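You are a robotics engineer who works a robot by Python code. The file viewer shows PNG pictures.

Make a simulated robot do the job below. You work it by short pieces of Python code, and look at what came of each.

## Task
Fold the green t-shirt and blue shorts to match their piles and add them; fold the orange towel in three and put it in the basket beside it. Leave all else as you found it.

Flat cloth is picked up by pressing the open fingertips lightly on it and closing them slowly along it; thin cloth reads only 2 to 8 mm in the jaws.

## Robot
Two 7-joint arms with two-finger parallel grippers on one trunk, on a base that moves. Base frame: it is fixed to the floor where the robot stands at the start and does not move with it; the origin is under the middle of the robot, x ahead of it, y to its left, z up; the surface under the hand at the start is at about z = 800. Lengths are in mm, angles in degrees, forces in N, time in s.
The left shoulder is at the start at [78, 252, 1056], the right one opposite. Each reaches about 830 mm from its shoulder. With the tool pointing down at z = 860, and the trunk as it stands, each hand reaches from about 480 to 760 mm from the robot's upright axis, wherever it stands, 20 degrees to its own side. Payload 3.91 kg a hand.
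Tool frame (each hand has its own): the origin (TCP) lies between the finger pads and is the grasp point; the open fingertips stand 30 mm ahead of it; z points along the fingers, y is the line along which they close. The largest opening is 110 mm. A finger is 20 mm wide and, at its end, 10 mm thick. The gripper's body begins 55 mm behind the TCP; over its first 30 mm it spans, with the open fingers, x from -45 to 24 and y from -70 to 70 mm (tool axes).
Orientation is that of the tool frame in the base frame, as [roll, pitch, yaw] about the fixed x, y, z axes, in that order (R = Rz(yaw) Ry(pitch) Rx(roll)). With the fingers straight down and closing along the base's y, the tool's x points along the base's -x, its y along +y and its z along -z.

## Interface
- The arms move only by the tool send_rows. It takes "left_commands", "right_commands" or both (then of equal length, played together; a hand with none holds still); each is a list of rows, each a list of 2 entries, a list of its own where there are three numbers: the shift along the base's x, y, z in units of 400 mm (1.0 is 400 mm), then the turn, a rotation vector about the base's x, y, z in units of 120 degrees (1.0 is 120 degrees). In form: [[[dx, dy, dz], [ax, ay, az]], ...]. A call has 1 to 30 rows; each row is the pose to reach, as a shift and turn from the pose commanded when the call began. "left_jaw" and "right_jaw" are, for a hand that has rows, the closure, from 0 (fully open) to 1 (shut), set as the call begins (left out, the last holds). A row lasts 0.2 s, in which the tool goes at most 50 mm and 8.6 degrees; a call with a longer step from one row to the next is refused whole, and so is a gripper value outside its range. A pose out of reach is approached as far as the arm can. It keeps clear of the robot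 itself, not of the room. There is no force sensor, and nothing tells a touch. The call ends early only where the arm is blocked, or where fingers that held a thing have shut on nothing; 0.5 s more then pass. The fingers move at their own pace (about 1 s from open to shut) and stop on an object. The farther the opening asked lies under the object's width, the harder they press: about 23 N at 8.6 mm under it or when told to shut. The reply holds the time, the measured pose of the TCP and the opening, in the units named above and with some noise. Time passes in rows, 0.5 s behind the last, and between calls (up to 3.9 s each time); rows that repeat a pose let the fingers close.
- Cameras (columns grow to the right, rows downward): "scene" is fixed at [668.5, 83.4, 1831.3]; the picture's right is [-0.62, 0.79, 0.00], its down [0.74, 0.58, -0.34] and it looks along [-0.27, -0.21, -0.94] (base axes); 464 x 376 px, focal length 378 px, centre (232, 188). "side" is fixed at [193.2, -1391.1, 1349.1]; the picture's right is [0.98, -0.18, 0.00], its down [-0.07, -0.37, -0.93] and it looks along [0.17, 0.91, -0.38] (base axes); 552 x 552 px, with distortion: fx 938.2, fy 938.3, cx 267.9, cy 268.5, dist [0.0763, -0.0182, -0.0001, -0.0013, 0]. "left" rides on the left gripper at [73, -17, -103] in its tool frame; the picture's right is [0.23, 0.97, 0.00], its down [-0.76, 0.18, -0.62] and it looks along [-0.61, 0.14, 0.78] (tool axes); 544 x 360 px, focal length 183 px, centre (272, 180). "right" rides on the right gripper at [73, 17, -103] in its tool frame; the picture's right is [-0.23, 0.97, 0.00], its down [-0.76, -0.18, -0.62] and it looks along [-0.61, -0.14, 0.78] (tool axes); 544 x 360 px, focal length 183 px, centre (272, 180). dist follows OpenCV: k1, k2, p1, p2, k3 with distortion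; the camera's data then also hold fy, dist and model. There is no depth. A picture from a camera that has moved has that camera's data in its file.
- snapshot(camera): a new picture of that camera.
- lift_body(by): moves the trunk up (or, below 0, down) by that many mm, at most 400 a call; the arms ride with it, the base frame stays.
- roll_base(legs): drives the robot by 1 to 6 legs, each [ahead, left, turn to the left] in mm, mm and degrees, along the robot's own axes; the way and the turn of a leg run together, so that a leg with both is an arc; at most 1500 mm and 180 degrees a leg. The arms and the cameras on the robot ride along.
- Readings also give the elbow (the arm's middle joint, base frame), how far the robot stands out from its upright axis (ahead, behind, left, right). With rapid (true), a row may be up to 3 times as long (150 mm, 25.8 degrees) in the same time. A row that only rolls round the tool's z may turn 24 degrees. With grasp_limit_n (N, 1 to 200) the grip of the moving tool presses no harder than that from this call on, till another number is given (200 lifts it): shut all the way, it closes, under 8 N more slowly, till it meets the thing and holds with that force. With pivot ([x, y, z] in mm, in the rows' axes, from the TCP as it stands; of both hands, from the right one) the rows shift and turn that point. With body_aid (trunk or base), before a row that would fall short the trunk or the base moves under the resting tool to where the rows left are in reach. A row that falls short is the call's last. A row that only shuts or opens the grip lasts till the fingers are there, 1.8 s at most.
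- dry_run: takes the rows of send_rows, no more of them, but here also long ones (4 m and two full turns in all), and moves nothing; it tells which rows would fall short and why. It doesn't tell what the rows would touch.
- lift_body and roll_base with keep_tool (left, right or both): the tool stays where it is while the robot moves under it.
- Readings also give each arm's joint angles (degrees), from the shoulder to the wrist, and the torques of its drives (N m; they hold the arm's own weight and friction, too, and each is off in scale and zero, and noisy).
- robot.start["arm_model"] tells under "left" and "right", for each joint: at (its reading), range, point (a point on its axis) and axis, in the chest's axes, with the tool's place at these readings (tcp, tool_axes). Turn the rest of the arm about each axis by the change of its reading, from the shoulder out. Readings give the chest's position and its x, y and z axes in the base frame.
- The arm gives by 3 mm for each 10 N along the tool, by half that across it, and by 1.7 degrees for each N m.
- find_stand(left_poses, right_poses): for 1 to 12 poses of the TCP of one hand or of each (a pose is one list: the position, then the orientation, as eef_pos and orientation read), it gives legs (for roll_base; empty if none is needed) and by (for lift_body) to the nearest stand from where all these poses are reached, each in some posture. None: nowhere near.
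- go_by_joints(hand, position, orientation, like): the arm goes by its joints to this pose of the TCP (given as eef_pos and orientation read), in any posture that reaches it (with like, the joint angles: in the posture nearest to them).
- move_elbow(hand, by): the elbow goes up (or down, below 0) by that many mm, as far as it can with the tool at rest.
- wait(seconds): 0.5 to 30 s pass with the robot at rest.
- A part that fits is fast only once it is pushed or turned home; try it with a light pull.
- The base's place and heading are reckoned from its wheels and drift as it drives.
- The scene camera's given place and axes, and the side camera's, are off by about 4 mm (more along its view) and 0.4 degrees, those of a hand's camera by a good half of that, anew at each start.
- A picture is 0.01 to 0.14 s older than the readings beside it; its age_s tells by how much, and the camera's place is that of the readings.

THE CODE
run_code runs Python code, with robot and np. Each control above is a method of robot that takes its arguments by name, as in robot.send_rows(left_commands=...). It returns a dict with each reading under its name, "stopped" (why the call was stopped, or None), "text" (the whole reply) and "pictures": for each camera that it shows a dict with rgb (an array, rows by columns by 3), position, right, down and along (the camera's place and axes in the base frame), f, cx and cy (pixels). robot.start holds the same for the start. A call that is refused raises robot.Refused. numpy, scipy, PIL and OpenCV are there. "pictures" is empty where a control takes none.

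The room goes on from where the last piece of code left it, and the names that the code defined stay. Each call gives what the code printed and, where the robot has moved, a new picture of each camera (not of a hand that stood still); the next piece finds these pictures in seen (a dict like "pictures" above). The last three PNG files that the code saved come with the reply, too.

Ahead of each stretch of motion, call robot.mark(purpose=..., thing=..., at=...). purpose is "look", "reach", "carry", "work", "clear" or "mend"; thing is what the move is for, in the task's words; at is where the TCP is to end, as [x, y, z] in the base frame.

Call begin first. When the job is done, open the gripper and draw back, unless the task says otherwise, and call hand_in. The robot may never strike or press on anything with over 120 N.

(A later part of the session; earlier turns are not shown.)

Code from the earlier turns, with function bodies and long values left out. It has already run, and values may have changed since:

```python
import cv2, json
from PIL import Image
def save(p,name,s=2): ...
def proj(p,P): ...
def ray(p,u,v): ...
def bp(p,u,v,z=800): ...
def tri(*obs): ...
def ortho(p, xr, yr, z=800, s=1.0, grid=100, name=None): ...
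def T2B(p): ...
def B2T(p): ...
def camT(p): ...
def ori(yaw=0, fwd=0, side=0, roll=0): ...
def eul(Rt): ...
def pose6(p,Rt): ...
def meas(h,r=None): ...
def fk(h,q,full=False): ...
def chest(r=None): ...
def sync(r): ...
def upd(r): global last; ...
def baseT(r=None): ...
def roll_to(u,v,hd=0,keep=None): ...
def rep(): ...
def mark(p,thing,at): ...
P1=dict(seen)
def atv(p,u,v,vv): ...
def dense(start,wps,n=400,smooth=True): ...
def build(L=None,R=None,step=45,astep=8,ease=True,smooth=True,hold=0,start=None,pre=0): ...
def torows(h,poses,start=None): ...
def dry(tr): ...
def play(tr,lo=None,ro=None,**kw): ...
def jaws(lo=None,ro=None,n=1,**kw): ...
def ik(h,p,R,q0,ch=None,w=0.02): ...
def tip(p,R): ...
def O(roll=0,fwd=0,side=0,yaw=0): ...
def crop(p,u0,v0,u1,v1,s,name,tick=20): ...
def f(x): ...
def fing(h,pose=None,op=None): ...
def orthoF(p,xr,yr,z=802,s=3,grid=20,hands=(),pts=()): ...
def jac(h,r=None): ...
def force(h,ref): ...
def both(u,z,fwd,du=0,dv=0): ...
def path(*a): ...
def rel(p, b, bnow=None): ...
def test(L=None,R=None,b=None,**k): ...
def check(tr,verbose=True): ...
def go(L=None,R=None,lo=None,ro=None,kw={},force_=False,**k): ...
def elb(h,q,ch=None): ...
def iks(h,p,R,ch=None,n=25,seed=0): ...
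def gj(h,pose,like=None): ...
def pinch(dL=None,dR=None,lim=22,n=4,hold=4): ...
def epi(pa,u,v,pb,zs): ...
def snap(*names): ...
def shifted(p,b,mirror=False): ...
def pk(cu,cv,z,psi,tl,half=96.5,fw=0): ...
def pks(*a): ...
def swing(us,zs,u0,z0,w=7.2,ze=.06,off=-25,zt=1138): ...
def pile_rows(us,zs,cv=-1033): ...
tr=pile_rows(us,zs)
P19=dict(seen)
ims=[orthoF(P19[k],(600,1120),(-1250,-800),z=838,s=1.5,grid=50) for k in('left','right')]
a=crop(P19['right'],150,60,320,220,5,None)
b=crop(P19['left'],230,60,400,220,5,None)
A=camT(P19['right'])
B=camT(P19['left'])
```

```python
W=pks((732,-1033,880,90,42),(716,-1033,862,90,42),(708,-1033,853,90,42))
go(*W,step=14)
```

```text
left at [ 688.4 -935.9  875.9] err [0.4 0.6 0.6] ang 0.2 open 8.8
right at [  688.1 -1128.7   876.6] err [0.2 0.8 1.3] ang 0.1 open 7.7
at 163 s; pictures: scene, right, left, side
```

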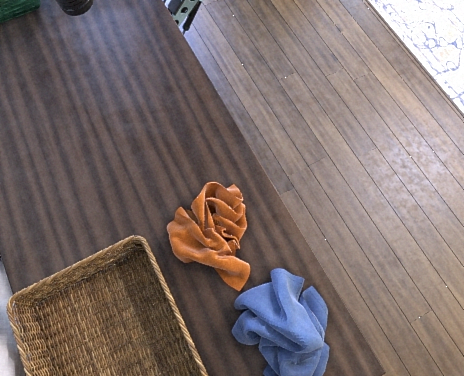

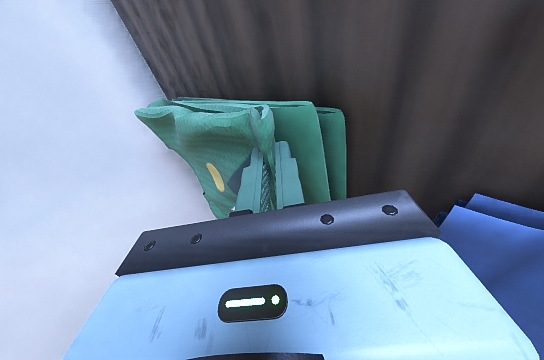

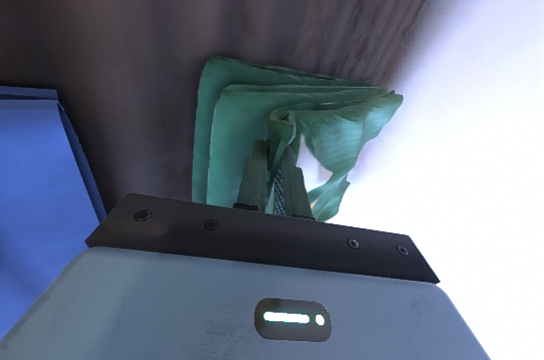

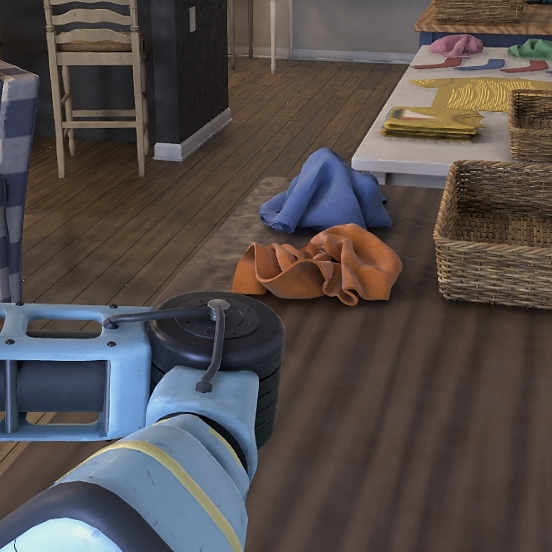

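```python
P20=dict(seen)
a=crop(P20['right'],120,70,350,230,4,None); b=crop(P20['left'],190,70,420,230,4,None)
Image.fromarray(np.hstack([a,b])).save('a.png')
A2=camT(P20['right']);B2=camT(P20['left'])
print(tri((A,168,104),(A2,135,112)),tri((B,374,87),(B2,403,97)))
print('sun',tri((A,236,162),(A2,216,177)),'sun flat?',bp(A2,216,177,850),bp(A2,216,177,860))
print('pile near', bp(A2,315,103,828),bp(A2,326,190,828),bp(B2,222,88,828),bp(B2,208,190,828))
```

```text
(array([  978.6, -1156.6,   879.5]), [0.5568474936802112, 0.5568474936802644]) (array([1002.7, -892.1,  854. ]), [1.2493719372574024, 1.249371937257409])
sun (array([  930. , -1017. ,   832.1]), [11.600718862766312, 11.600718862765934]) sun flat? [  871.5 -1039.2   850. ] [  842.5 -1056.9   860. ]
pile near [  680.9 -1157.7   828. ] [  676.8 -1075.8   828. ] [ 675.1 -896.3  828. ] [ 666.9 -983.6  828. ]
at 163 s; pictures: a.png
```

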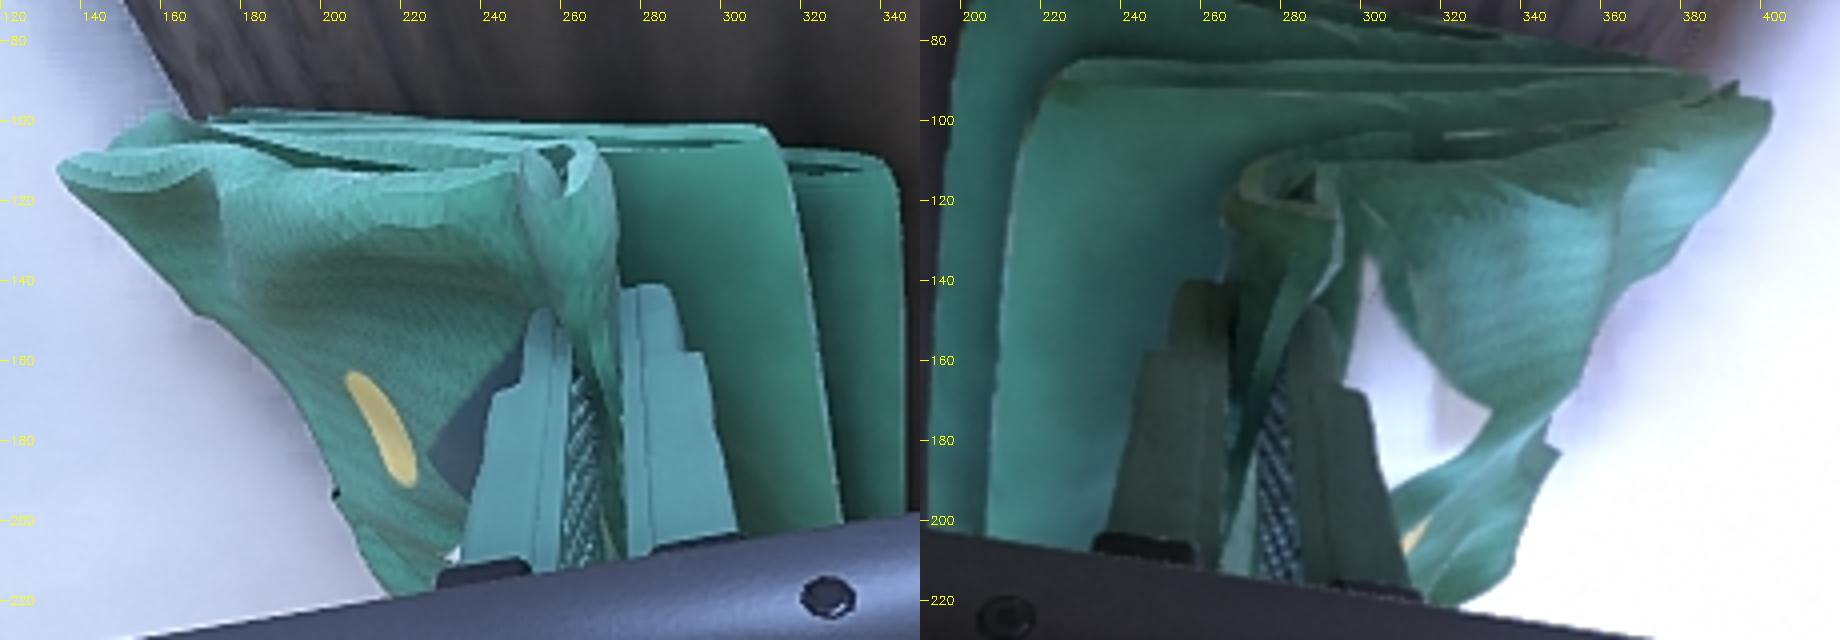

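```python
mark('clear','green t-shirt',[640,-1033,1060])
jaws(32,32)
go([tip([668,-936,858],O(-90,42)),tip([640,-930,890],O(-90,40)),tip([680,-900,1030],O(-45,25))],[tip([668,-1130,858],O(90,42)),tip([640,-1136,890],O(90,40)),tip([680,-1160,1030],O(45,25))],step=35)
```

```text
left at [ 688.  -935.7  875.5] err [0.1 0.8 0.2] ang 0.1 open 31.8
right at [  688.6 -1128.6   876.6] err [0.7 0.9 1.3] ang 0.3 open 30.9
left at [ 667.5 -899.1 1057.9] err [0.2 0.9 0.7] ang 0.1 open 31.8
right at [  667.1 -1159.4  1057.2] err [-0.2  0.6  0. ] ang 0.1 open 31.6
at 166 s; pictures: scene, right, left, side
```

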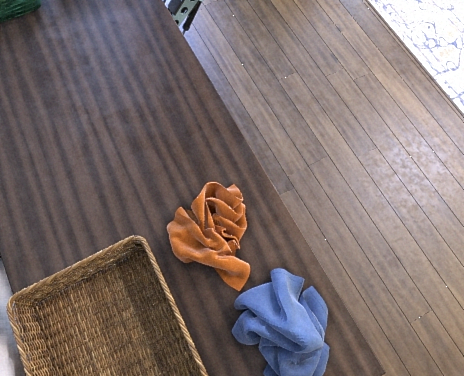

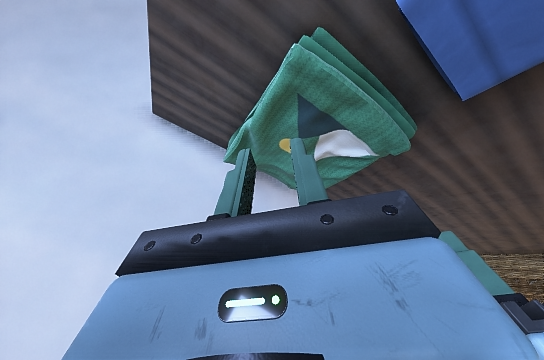

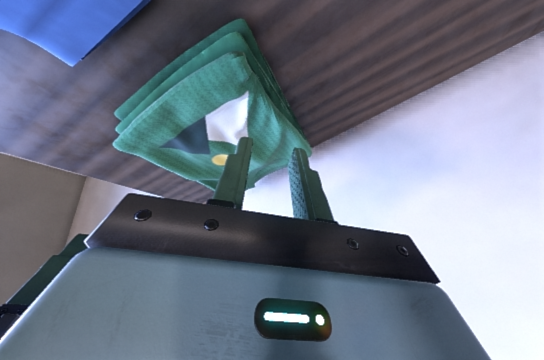

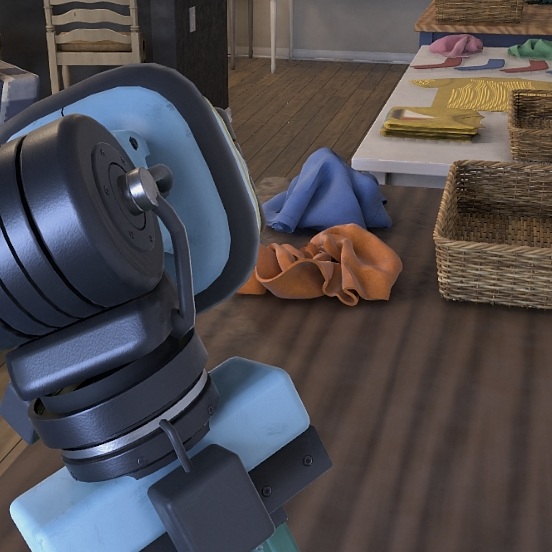

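```python
jaws(110,110)
P21=snap('left','right')
ims=[orthoF(P21[k],(620,1100),(-1220,-840),z=850,s=1.8,grid=50) for k in('left','right')]
Image.fromarray(np.hstack(ims)).save('a.png')
a=crop(P21['left'],100,10,330,200,4,None); b=crop(P21['right'],200,10,430,200,4,None)
Image.fromarray(np.hstack([a,b])).save('b.png')
```

```text
left at [ 667.3 -899.4 1058. ] err [-0.1  0.6  0.8] ang 0.1 open 109.7
right at [  667.  -1159.2  1057.3] err [-0.3  0.8  0.1] ang 0.1 open 109.7
at 167 s; pictures: scene, right, left, side, a.png, b.png
```

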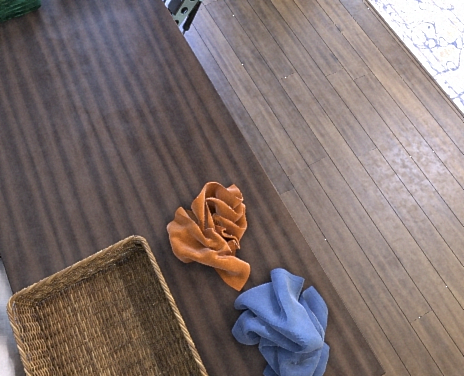

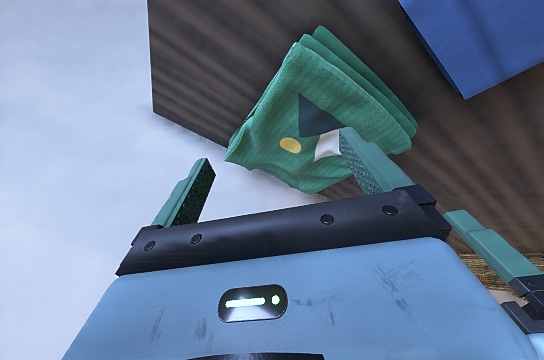

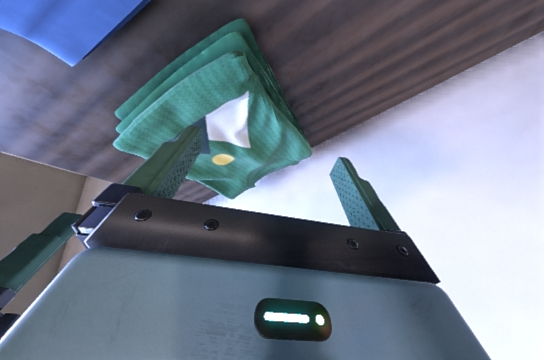

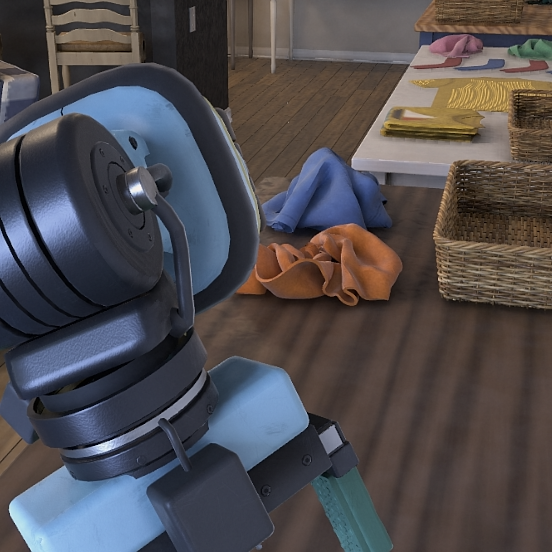

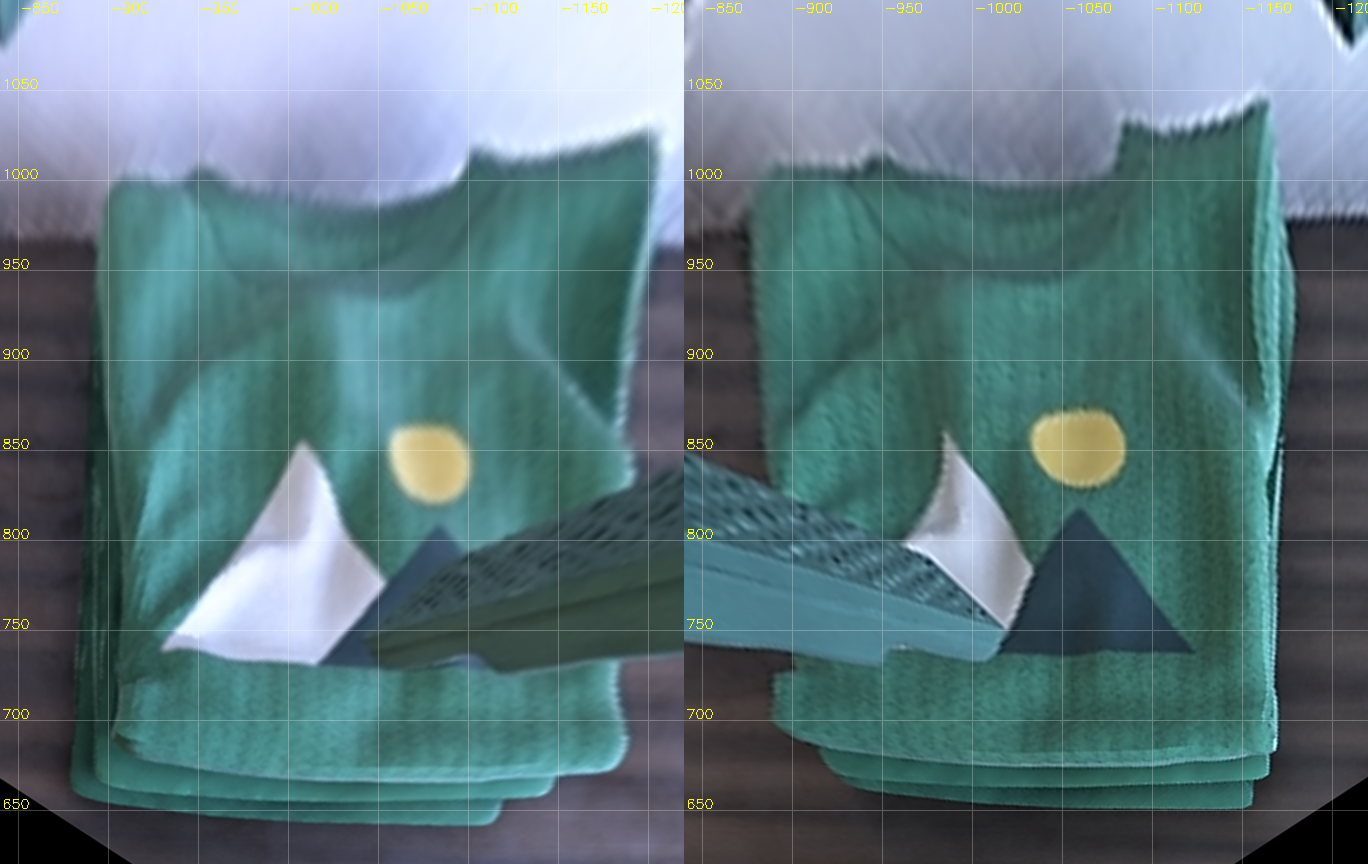

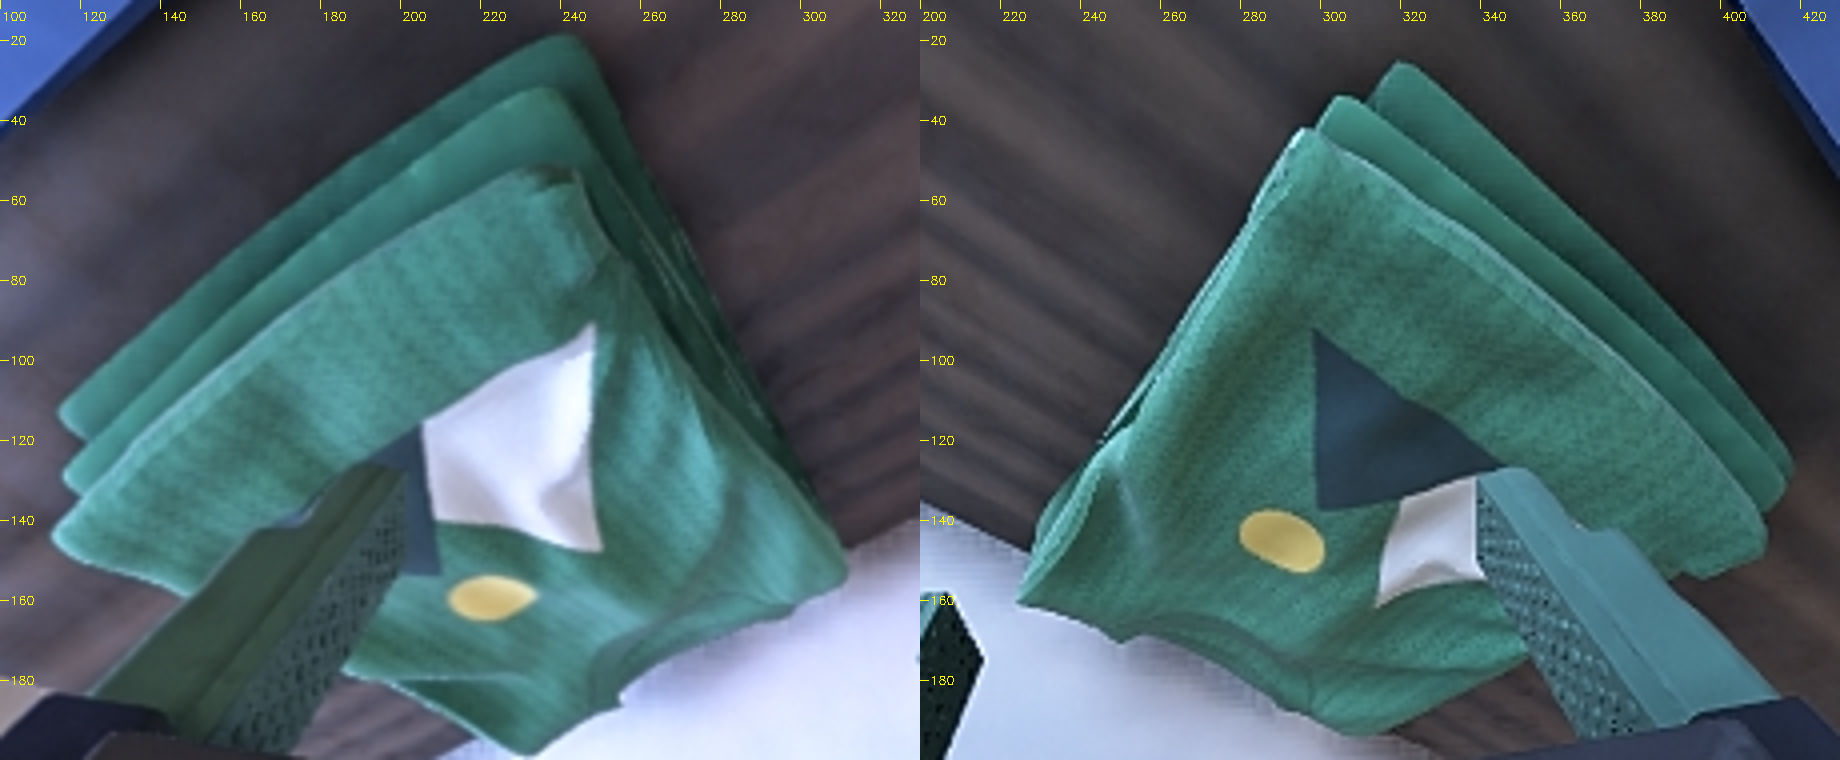

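```python
A=camT(P21['right']);B=camT(P21['left'])
for nm,a,b in[('sun',(290.5,145.5),(223,159.5)),('wtip',(314,161.5),(250,148)),('dtip',(299.5,137.5),(210,153.5)),('junction',(320,134.5),(208,140)),('FR corner',(224,160),(232,198)),('collar R',(250,170),(255,186.5)),('collar L',(290,187),(298,163)),('FL',(306,194),(311,155)),('NR',(295,42),(113,144))]:
    X,e=tri((A,*a),(B,*b));print(nm,X.round(),np.round(e,1))
```

```text
sun [  832. -1069.   865.] [3.1 3.1]
wtip [  839. -1000.   867.] [1.3 1.3]
dtip [  796. -1071.   868.] [3.9 3.9]
junction [  767. -1046.   866.] [3.2 3.2]
FR corner [  981. -1170.   878.] [5.5 5.5]
collar R [  999. -1094.   863.] [2.9 2.9]
collar L [1015. -949.  846.] [2.7 2.7]
FL [ 988. -904.  859.] [3.2 3.2]
NR [  674. -1170.   860.] [4.8 4.8]
at 167 s; pictures: none, as the robot has not moved
```

```python
mark('work','green t-shirt',[950,-1140,870])
RR=O(0,40);RL=O(0,25)
go([tip([800,-960,930],O(-15,25)),tip([820,-985,880],RL),tip([820,-985,850],RL),tip([820,-985,848],RL)],[tip([900,-1150,950],O(15,38)),tip([965,-1135,890],RR),tip([970,-1135,850],RR),tip([972,-1135,846],RR)],lo=70,ro=30,step=35,hold=2)
```

```text
left at [ 806.6 -984.4  877.1] err [-0.7  0.6  1.9] ang 0.2 open 69.9
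right at [  950.5 -1133.    878.3] err [-2.2  2.   9.3] ang 0.5 open 29.9
at 170 s; pictures: scene, right, left, side
```

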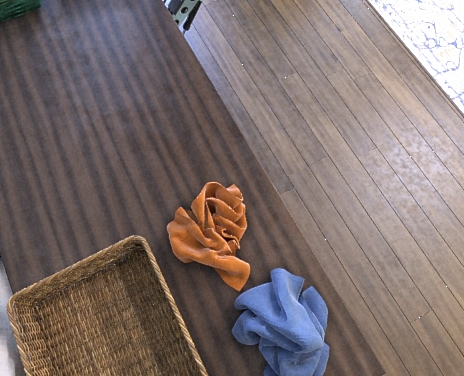

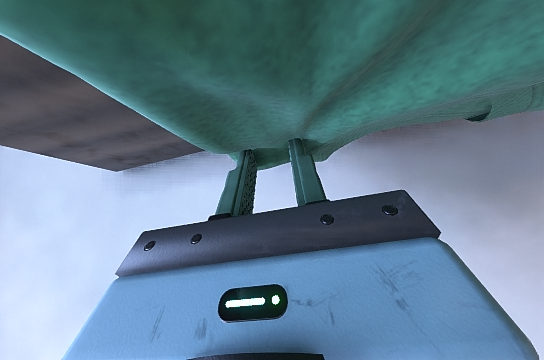

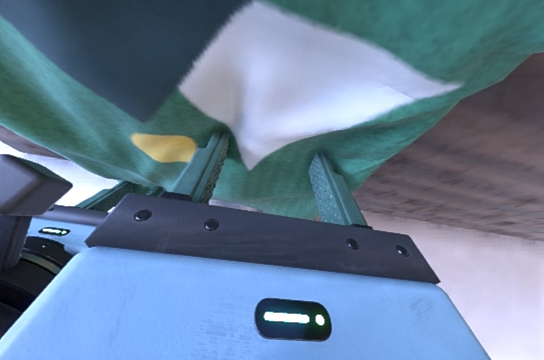

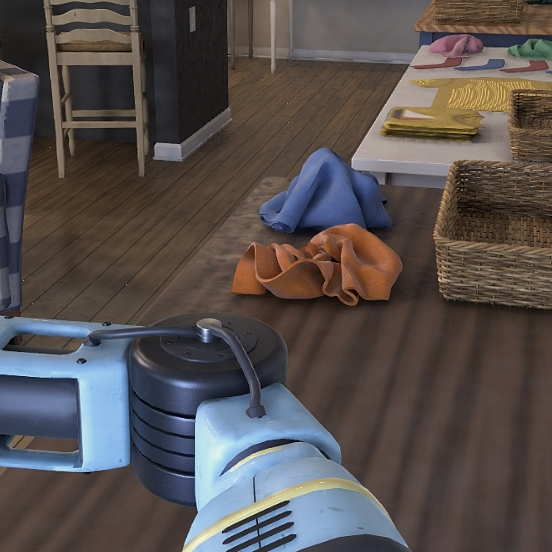

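```python
mark('clear','green t-shirt',[600,-1033,1080])
go([tip([810,-985,900],O(0,25)),tip([620,-900,1060],O(-30,8))],[tip([950,-1135,905],O(0,40)),tip([620,-1150,1060],O(30,8))],lo=110,ro=110,step=42); rep()
```

```text
left at [ 615.3 -899.1 1090.6] err [-0.5  0.9  0.9] ang 0.2 open 109.8
right at [  615.2 -1149.2  1089.9] err [-0.6  0.8  0.2] ang 0.2 open 110.0
left [ 615.3 -899.1 1090.6] z [ 0.1  0.  -1. ] y [0.5 0.9 0.1] open 109.8 q [146, 31, -77, 109, 110, -105, 53] elb [ 538. -611. 1181.]
right [  615.2 -1149.2  1089.9] z [ 0.1 -0.  -1. ] y [-0.5  0.9 -0.1] open 110.0 q [146, 36, -77, 111, 110, -105, 48] elb [  516. -1431.  1176.]
t 172.9 base [  180.9 -1007.7    -0.4] chest [  242. -1006.  1068.] out [480.0, 310.0, 470.0, 490.0] trunk [-320.0, 195.0]
at 173 s; pictures: scene, right, left, side
```

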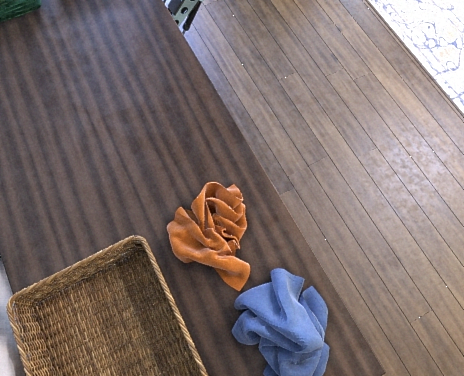

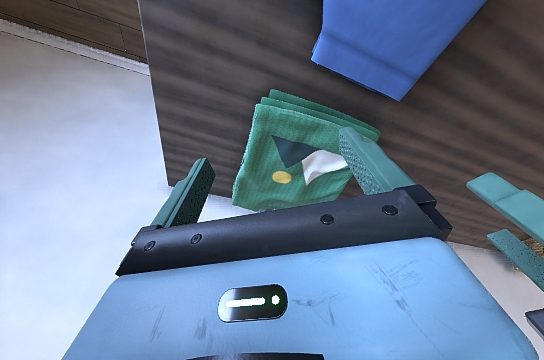

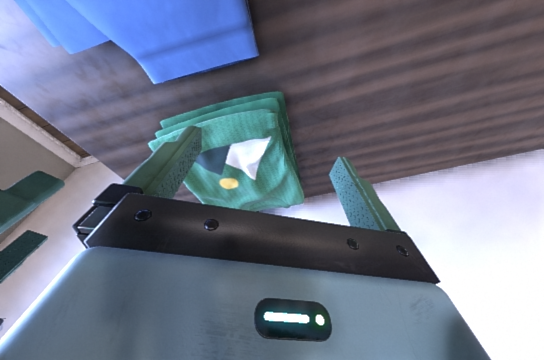

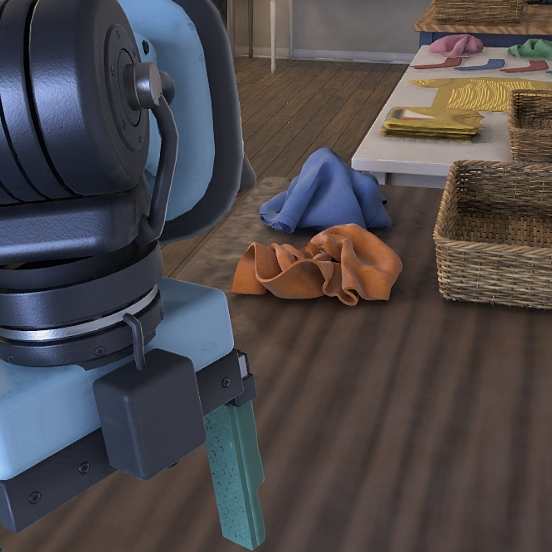

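```python
P22=dict(seen);A=camT(P22['right']);B=camT(P22['left'])
print('waist corners',tri((A,400,101),(B,257,56)),tri((A,310,59),(B,155,84)))
print('FR',tri((A,231,203),(camT(P21['right']),224,160)))
a=orthoF(P22['left'],(280,680),(-1260,-840),z=822,s=1.8,grid=50); b=orthoF(P1['right'],(280,680),(-1260,-840),z=822,s=1.8,grid=50)
Image.fromarray(np.hstack([a,b])).save('a.png')
# average a few frames of the fixed cameras to cut grain
def avg(cam,n=4):
    ps=[robot.snapshot(camera=cam)['pictures'][cam] for _ in range(n)];p=dict(ps[-1]);p['rgb']=np.mean([q['rgb'] for q in ps],0).round().astype(np.uint8);return p
Sc=avg('scene');Sd=avg('side')
a=crop(Sc,220,256,340,376,6,None); b=crop(Sd,250,130,400,250,6,None)
Image.fromarray(np.hstack([a,b])).save('b.png')
```

```text
waist corners (array([ 603.6, -908.6,  820.1]), [2.0163610074776623, 2.016361007477579]) (array([  591. , -1100.7,   818. ]), [3.1283629792080037, 3.128362979207925])
FR (array([  873.4, -1175.2,   944.3]), [2.679843020091425, 2.6798430200918286])
at 173 s; pictures: a.png, b.png
```

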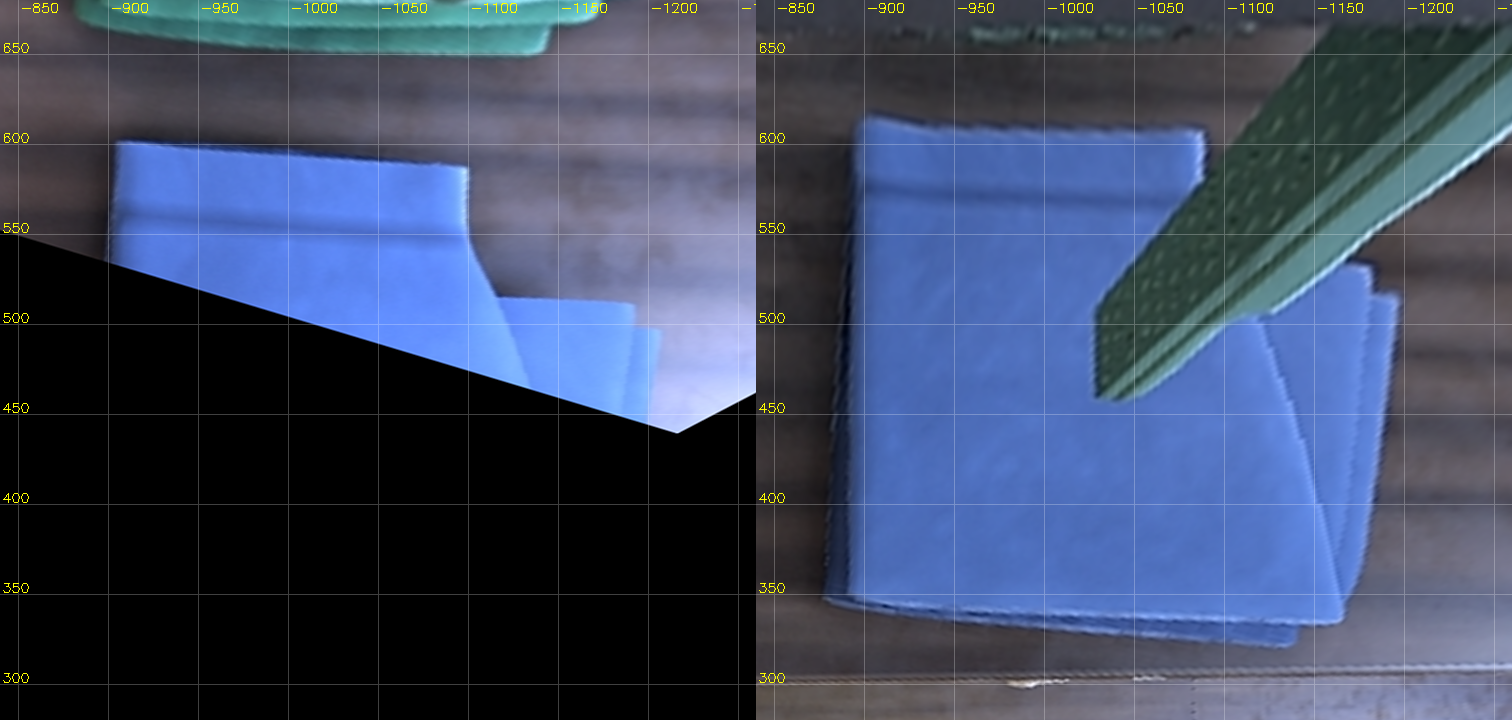

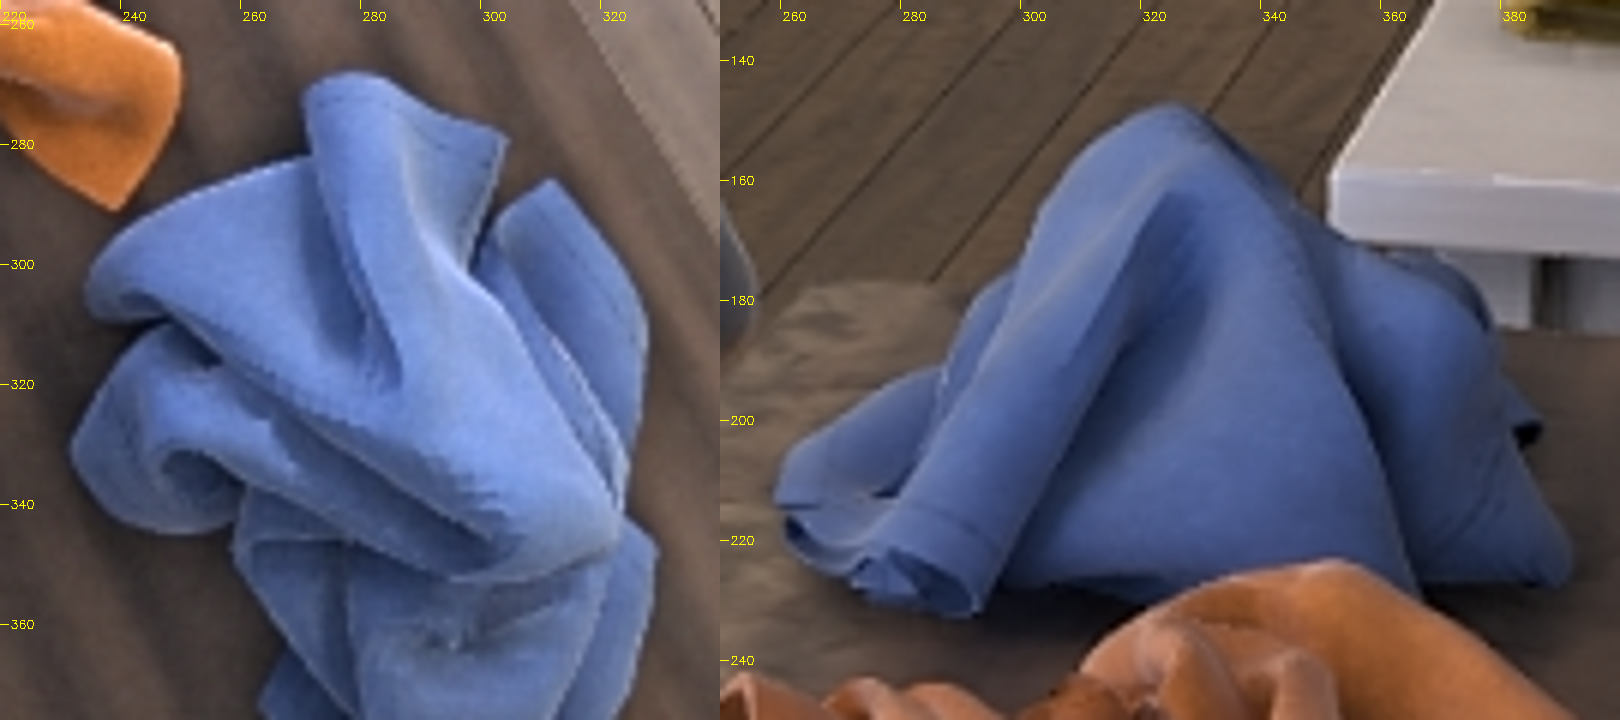

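```python
mark('reach','blue shorts',[450,450,1090])
r=roll_to(0,440,0); rep()
```

```text
base [ 14.4 437.2  -2. ] None
left [ 454.3  535.  1089.5] z [ 0.1  0.  -1. ] y [0.5 0.9 0.1] open 109.8 q [145, 31, -77, 109, 110, -105, 53] elb [ 381.  823. 1180.]
right [ 449.4  285.4 1089.9] z [ 0.1 -0.  -1. ] y [-0.5  0.9 -0.1] open 110.0 q [146, 36, -77, 111, 110, -105, 48] elb [ 345.    5. 1176.]
t 185.4 base [ 14.4 437.2  -2. ] chest [  79.  435. 1068.] out [480.0, 310.0, 470.0, 490.0] trunk [-319.0, 195.0]
at 185 s; pictures: scene, right, left, side
```

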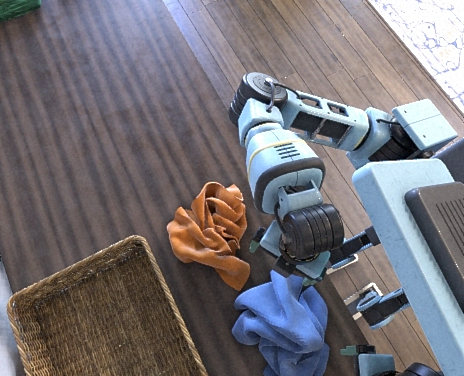

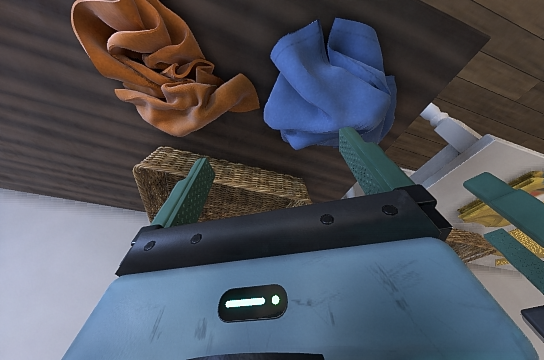

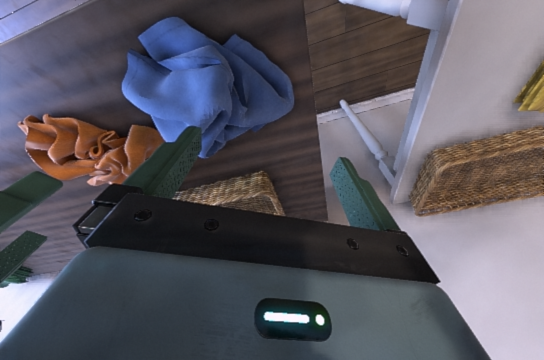

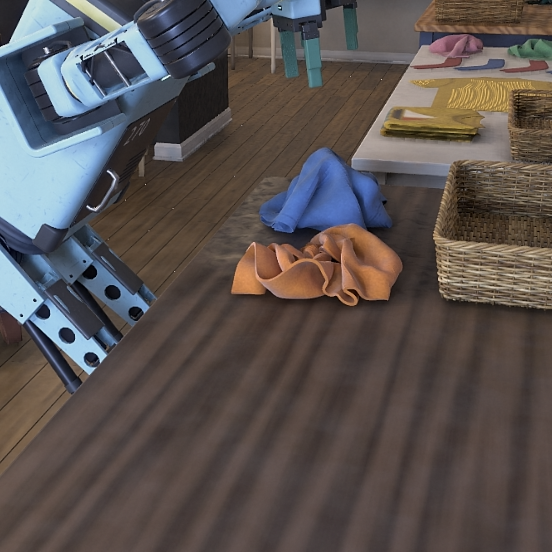

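```python
P23=dict(seen);P23['left']=avg('left');P23['right']=avg('right')
def enh(p,g=.75):
    q=dict(p);im=p['rgb'].astype(np.float32)/255;im=im**g
    bl=cv2.GaussianBlur(im,(0,0),5);im=np.clip(im+.9*(im-bl),0,1);q['rgb']=(im*255).astype(np.uint8);return q
crop(enh(P23['left']),110,5,305,170,6,'a.png');crop(enh(P23['right']),250,5,410,160,6,'b.png');
```

```text
at 185 s; pictures: a.png, b.png
```

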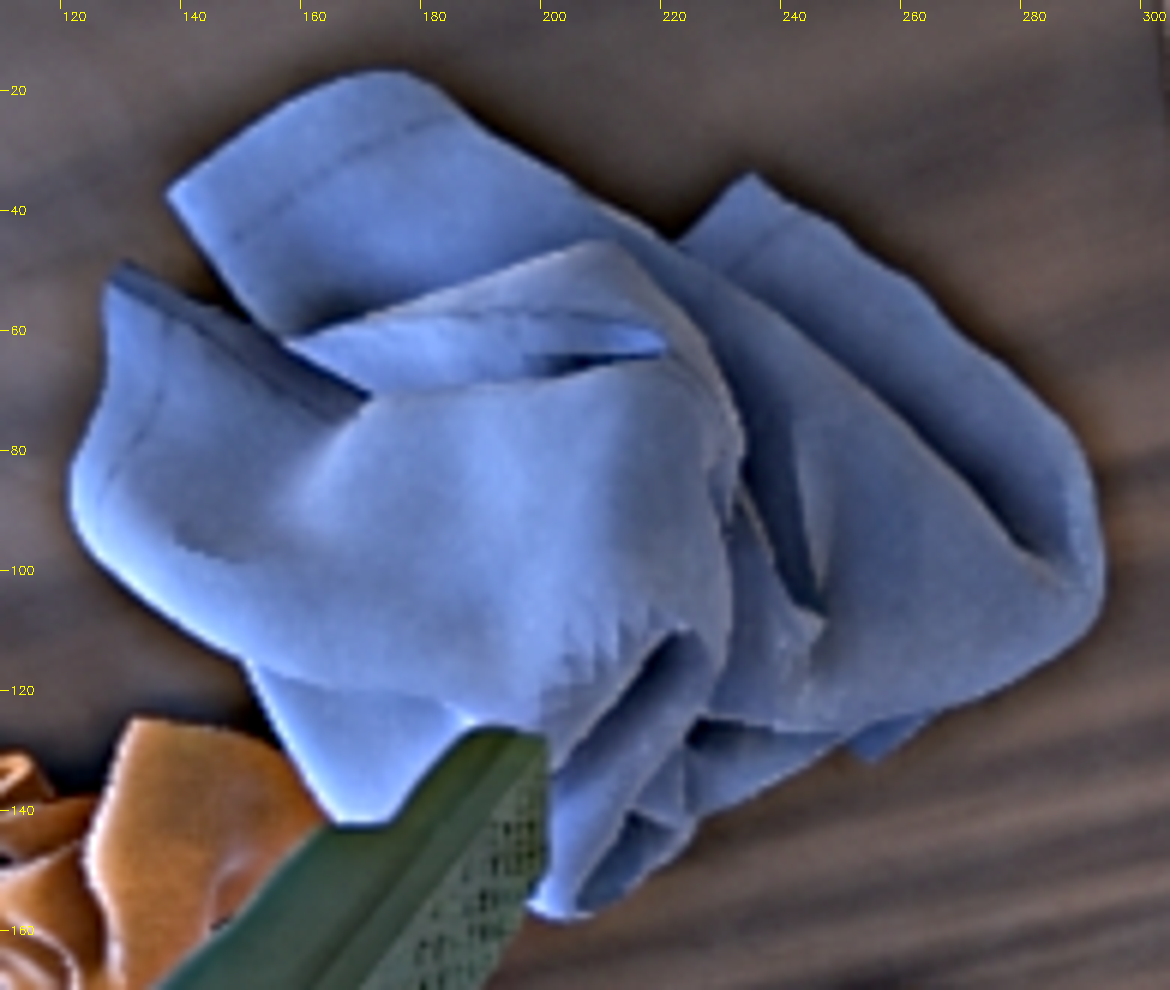

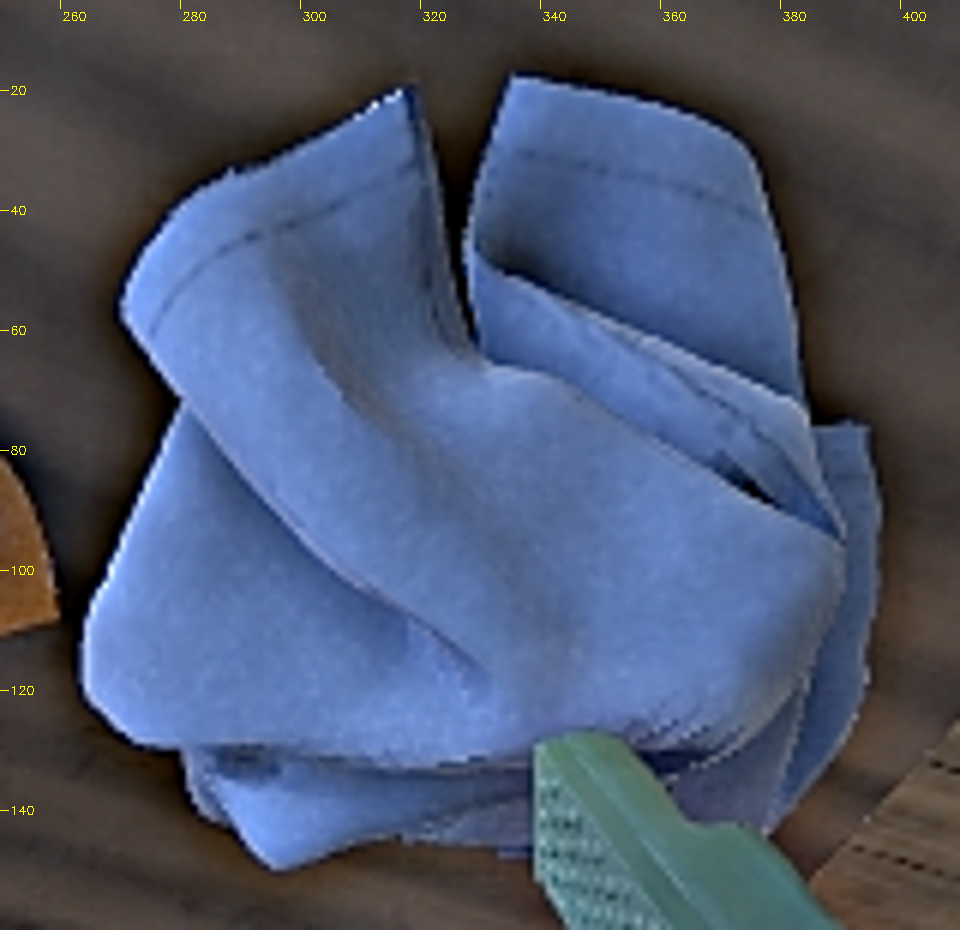

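```python
A=camT(P23['right']);B=camT(P23['left']);S1=camT(Sc);S2=camT(Sd)
print('inner hem corner L',tri((A,335,17),(B,138,37),(S1,312,286)))
print('outer hem',tri((A,394,76),(B,235,34)))
print('far corner',tri((B,255,131.5),(S1,263,373)),tri((B,255,131.5),(S2,387,201)))
print('apex',tri((S2,326,147),(S1,312,347)))
ims=[orthoF(enh(p),(300,660),(260,640),z=815,s=1.5,grid=50) for p in(Sc,P23['left'],P23['right'])]
Image.fromarray(np.hstack(ims)).save('a.png')
```

```text
inner hem corner L (array([358.2, 358.6, 817.9]), [15.891423661454187, 2.0349527924844057, 16.166728634234886])
outer hem (array([409.1, 500. , 794.2]), [4.821906079187163, 4.821906079187096])
far corner (array([555.6, 481.6, 852.2]), [3.6442831036174725, 3.644283103617591]) (array([569.4, 467.8, 811.1]), [6.234887304658665, 6.234887304658841])
apex (array([438.8, 483.4, 898.6]), [5.571501208779613, 5.571501208779663])
at 185 s; pictures: a.png
```

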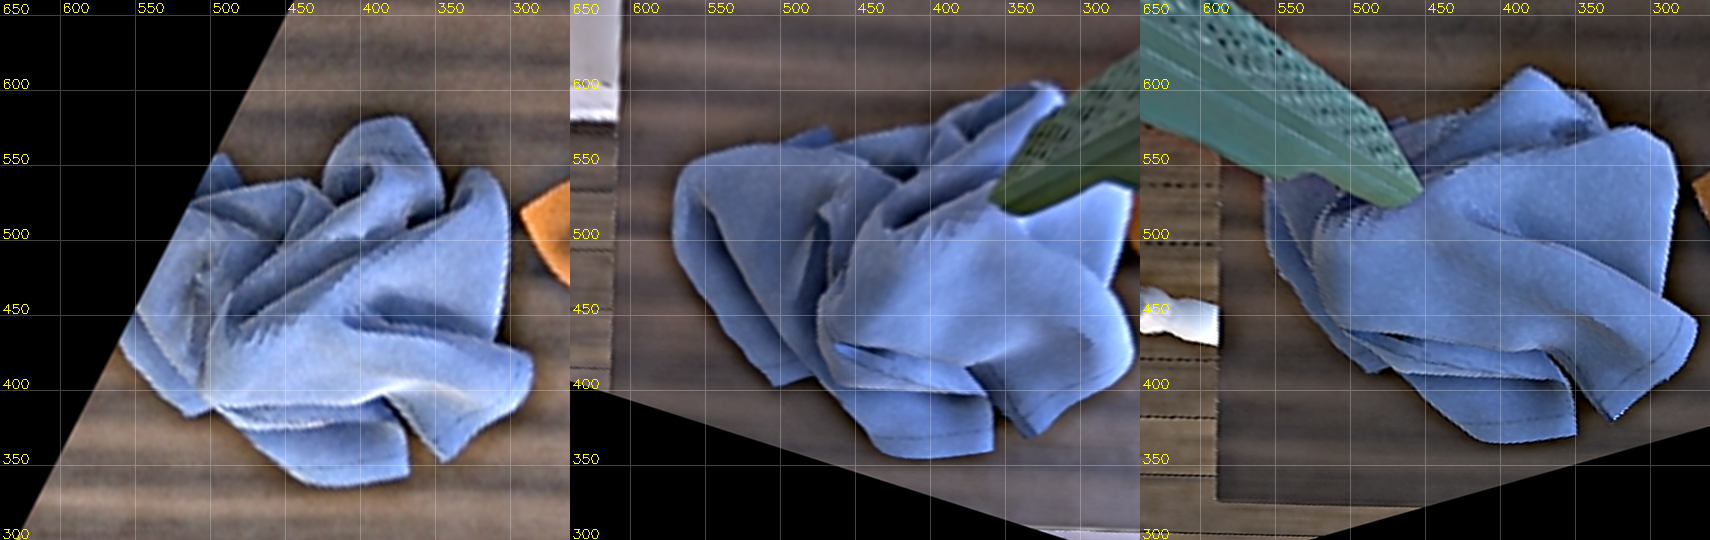

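```python
mark('reach','blue shorts',[580,480,1000])
go([tip([540,545,1020],O(-85,4)),tip([590,540,965],O(-140,0))],[tip([540,290,1020],O(85,4)),tip([600,300,965],O(140,0))],lo=90,ro=90); rep()
P24=dict(scene=Sc,left=avg('left',3),right=avg('right',3))
save(enh(P24['left']),'a.png',2);save(enh(P24['right']),'b.png',2)
```

```text
left at [589.7 540.2 994.6] err [-0.3  0.2 -0.4] ang 0.2 open 89.8
right at [599.7 300.  994.7] err [-0.3 -0.  -0.3] ang 0.2 open 89.9
left [589.7 540.2 994.6] z [-0. -0. -1.] y [ 0.6 -0.8  0. ] open 89.8 q [133, 24, -84, 81, 98, -102, -80] elb [ 415.  787. 1118.]
right [599.7 300.  994.7] z [-0. -0. -1.] y [-0.6 -0.8  0. ] open 89.9 q [133, 22, -84, 76, 97, -102, -86] elb [ 399.   76. 1118.]
t 189.2 base [ 14.3 437.2  -2. ] chest [  79.  435. 1068.] out [660.0, 310.0, 430.0, 420.0] trunk [-319.0, 195.0]
at 189 s; pictures: scene, right, left, side, a.png, b.png
```

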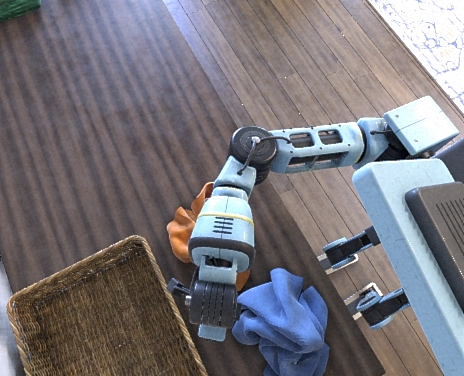

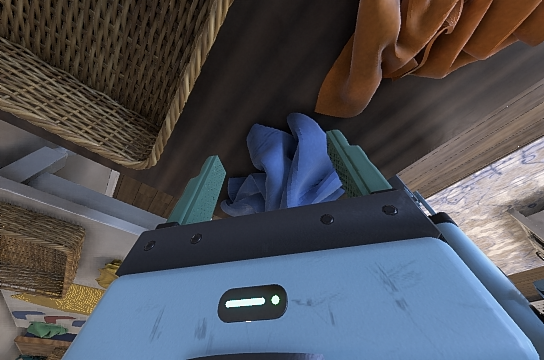

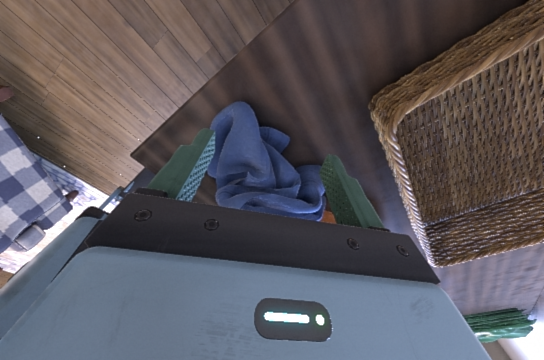

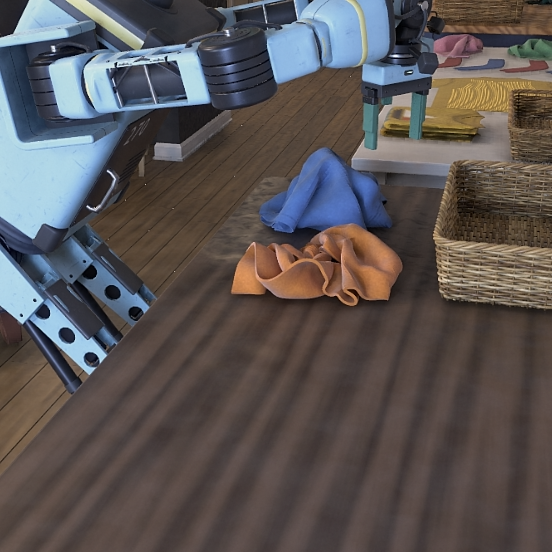

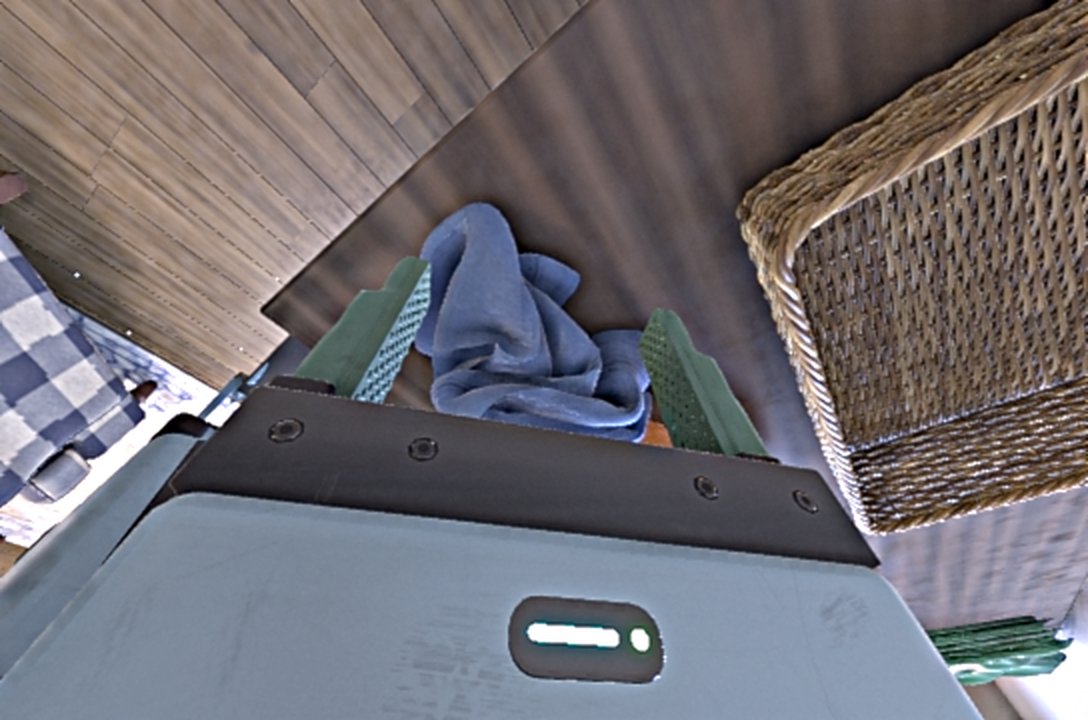

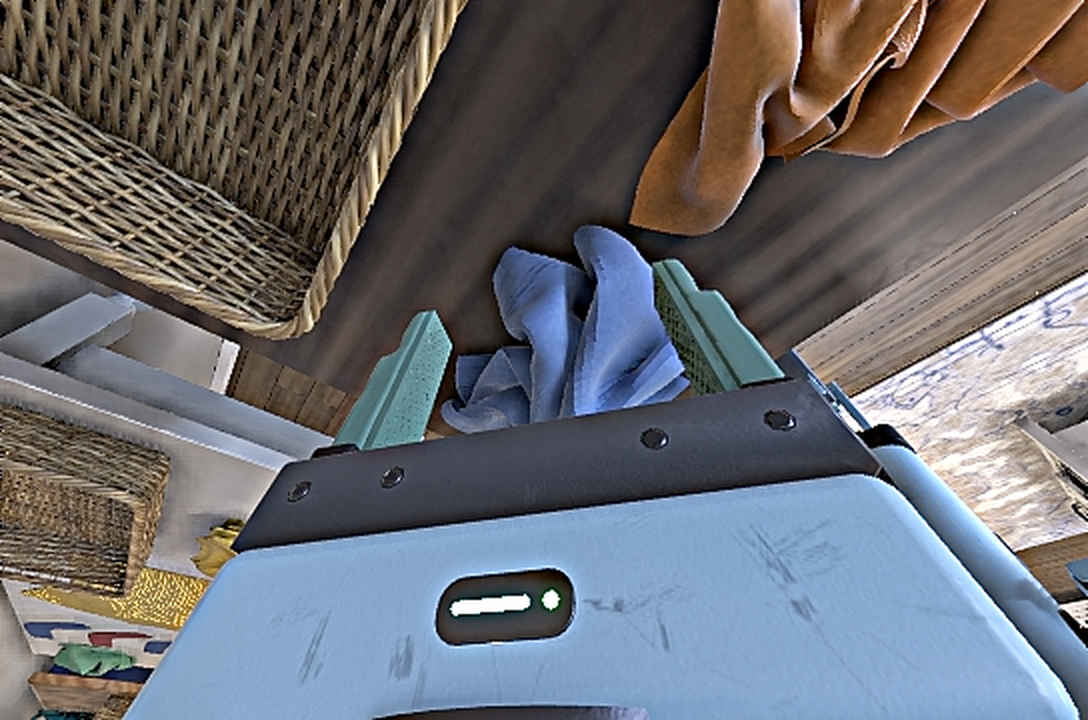

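```python
a=crop(enh(P24['left'],.6),205,95,335,225,7,None,10);b=crop(enh(P24['right'],.6),215,95,335,225,7,None,10)
Image.fromarray(np.hstack([a,b])).save('a.png')
```

```text
at 189 s; pictures: a.png
```

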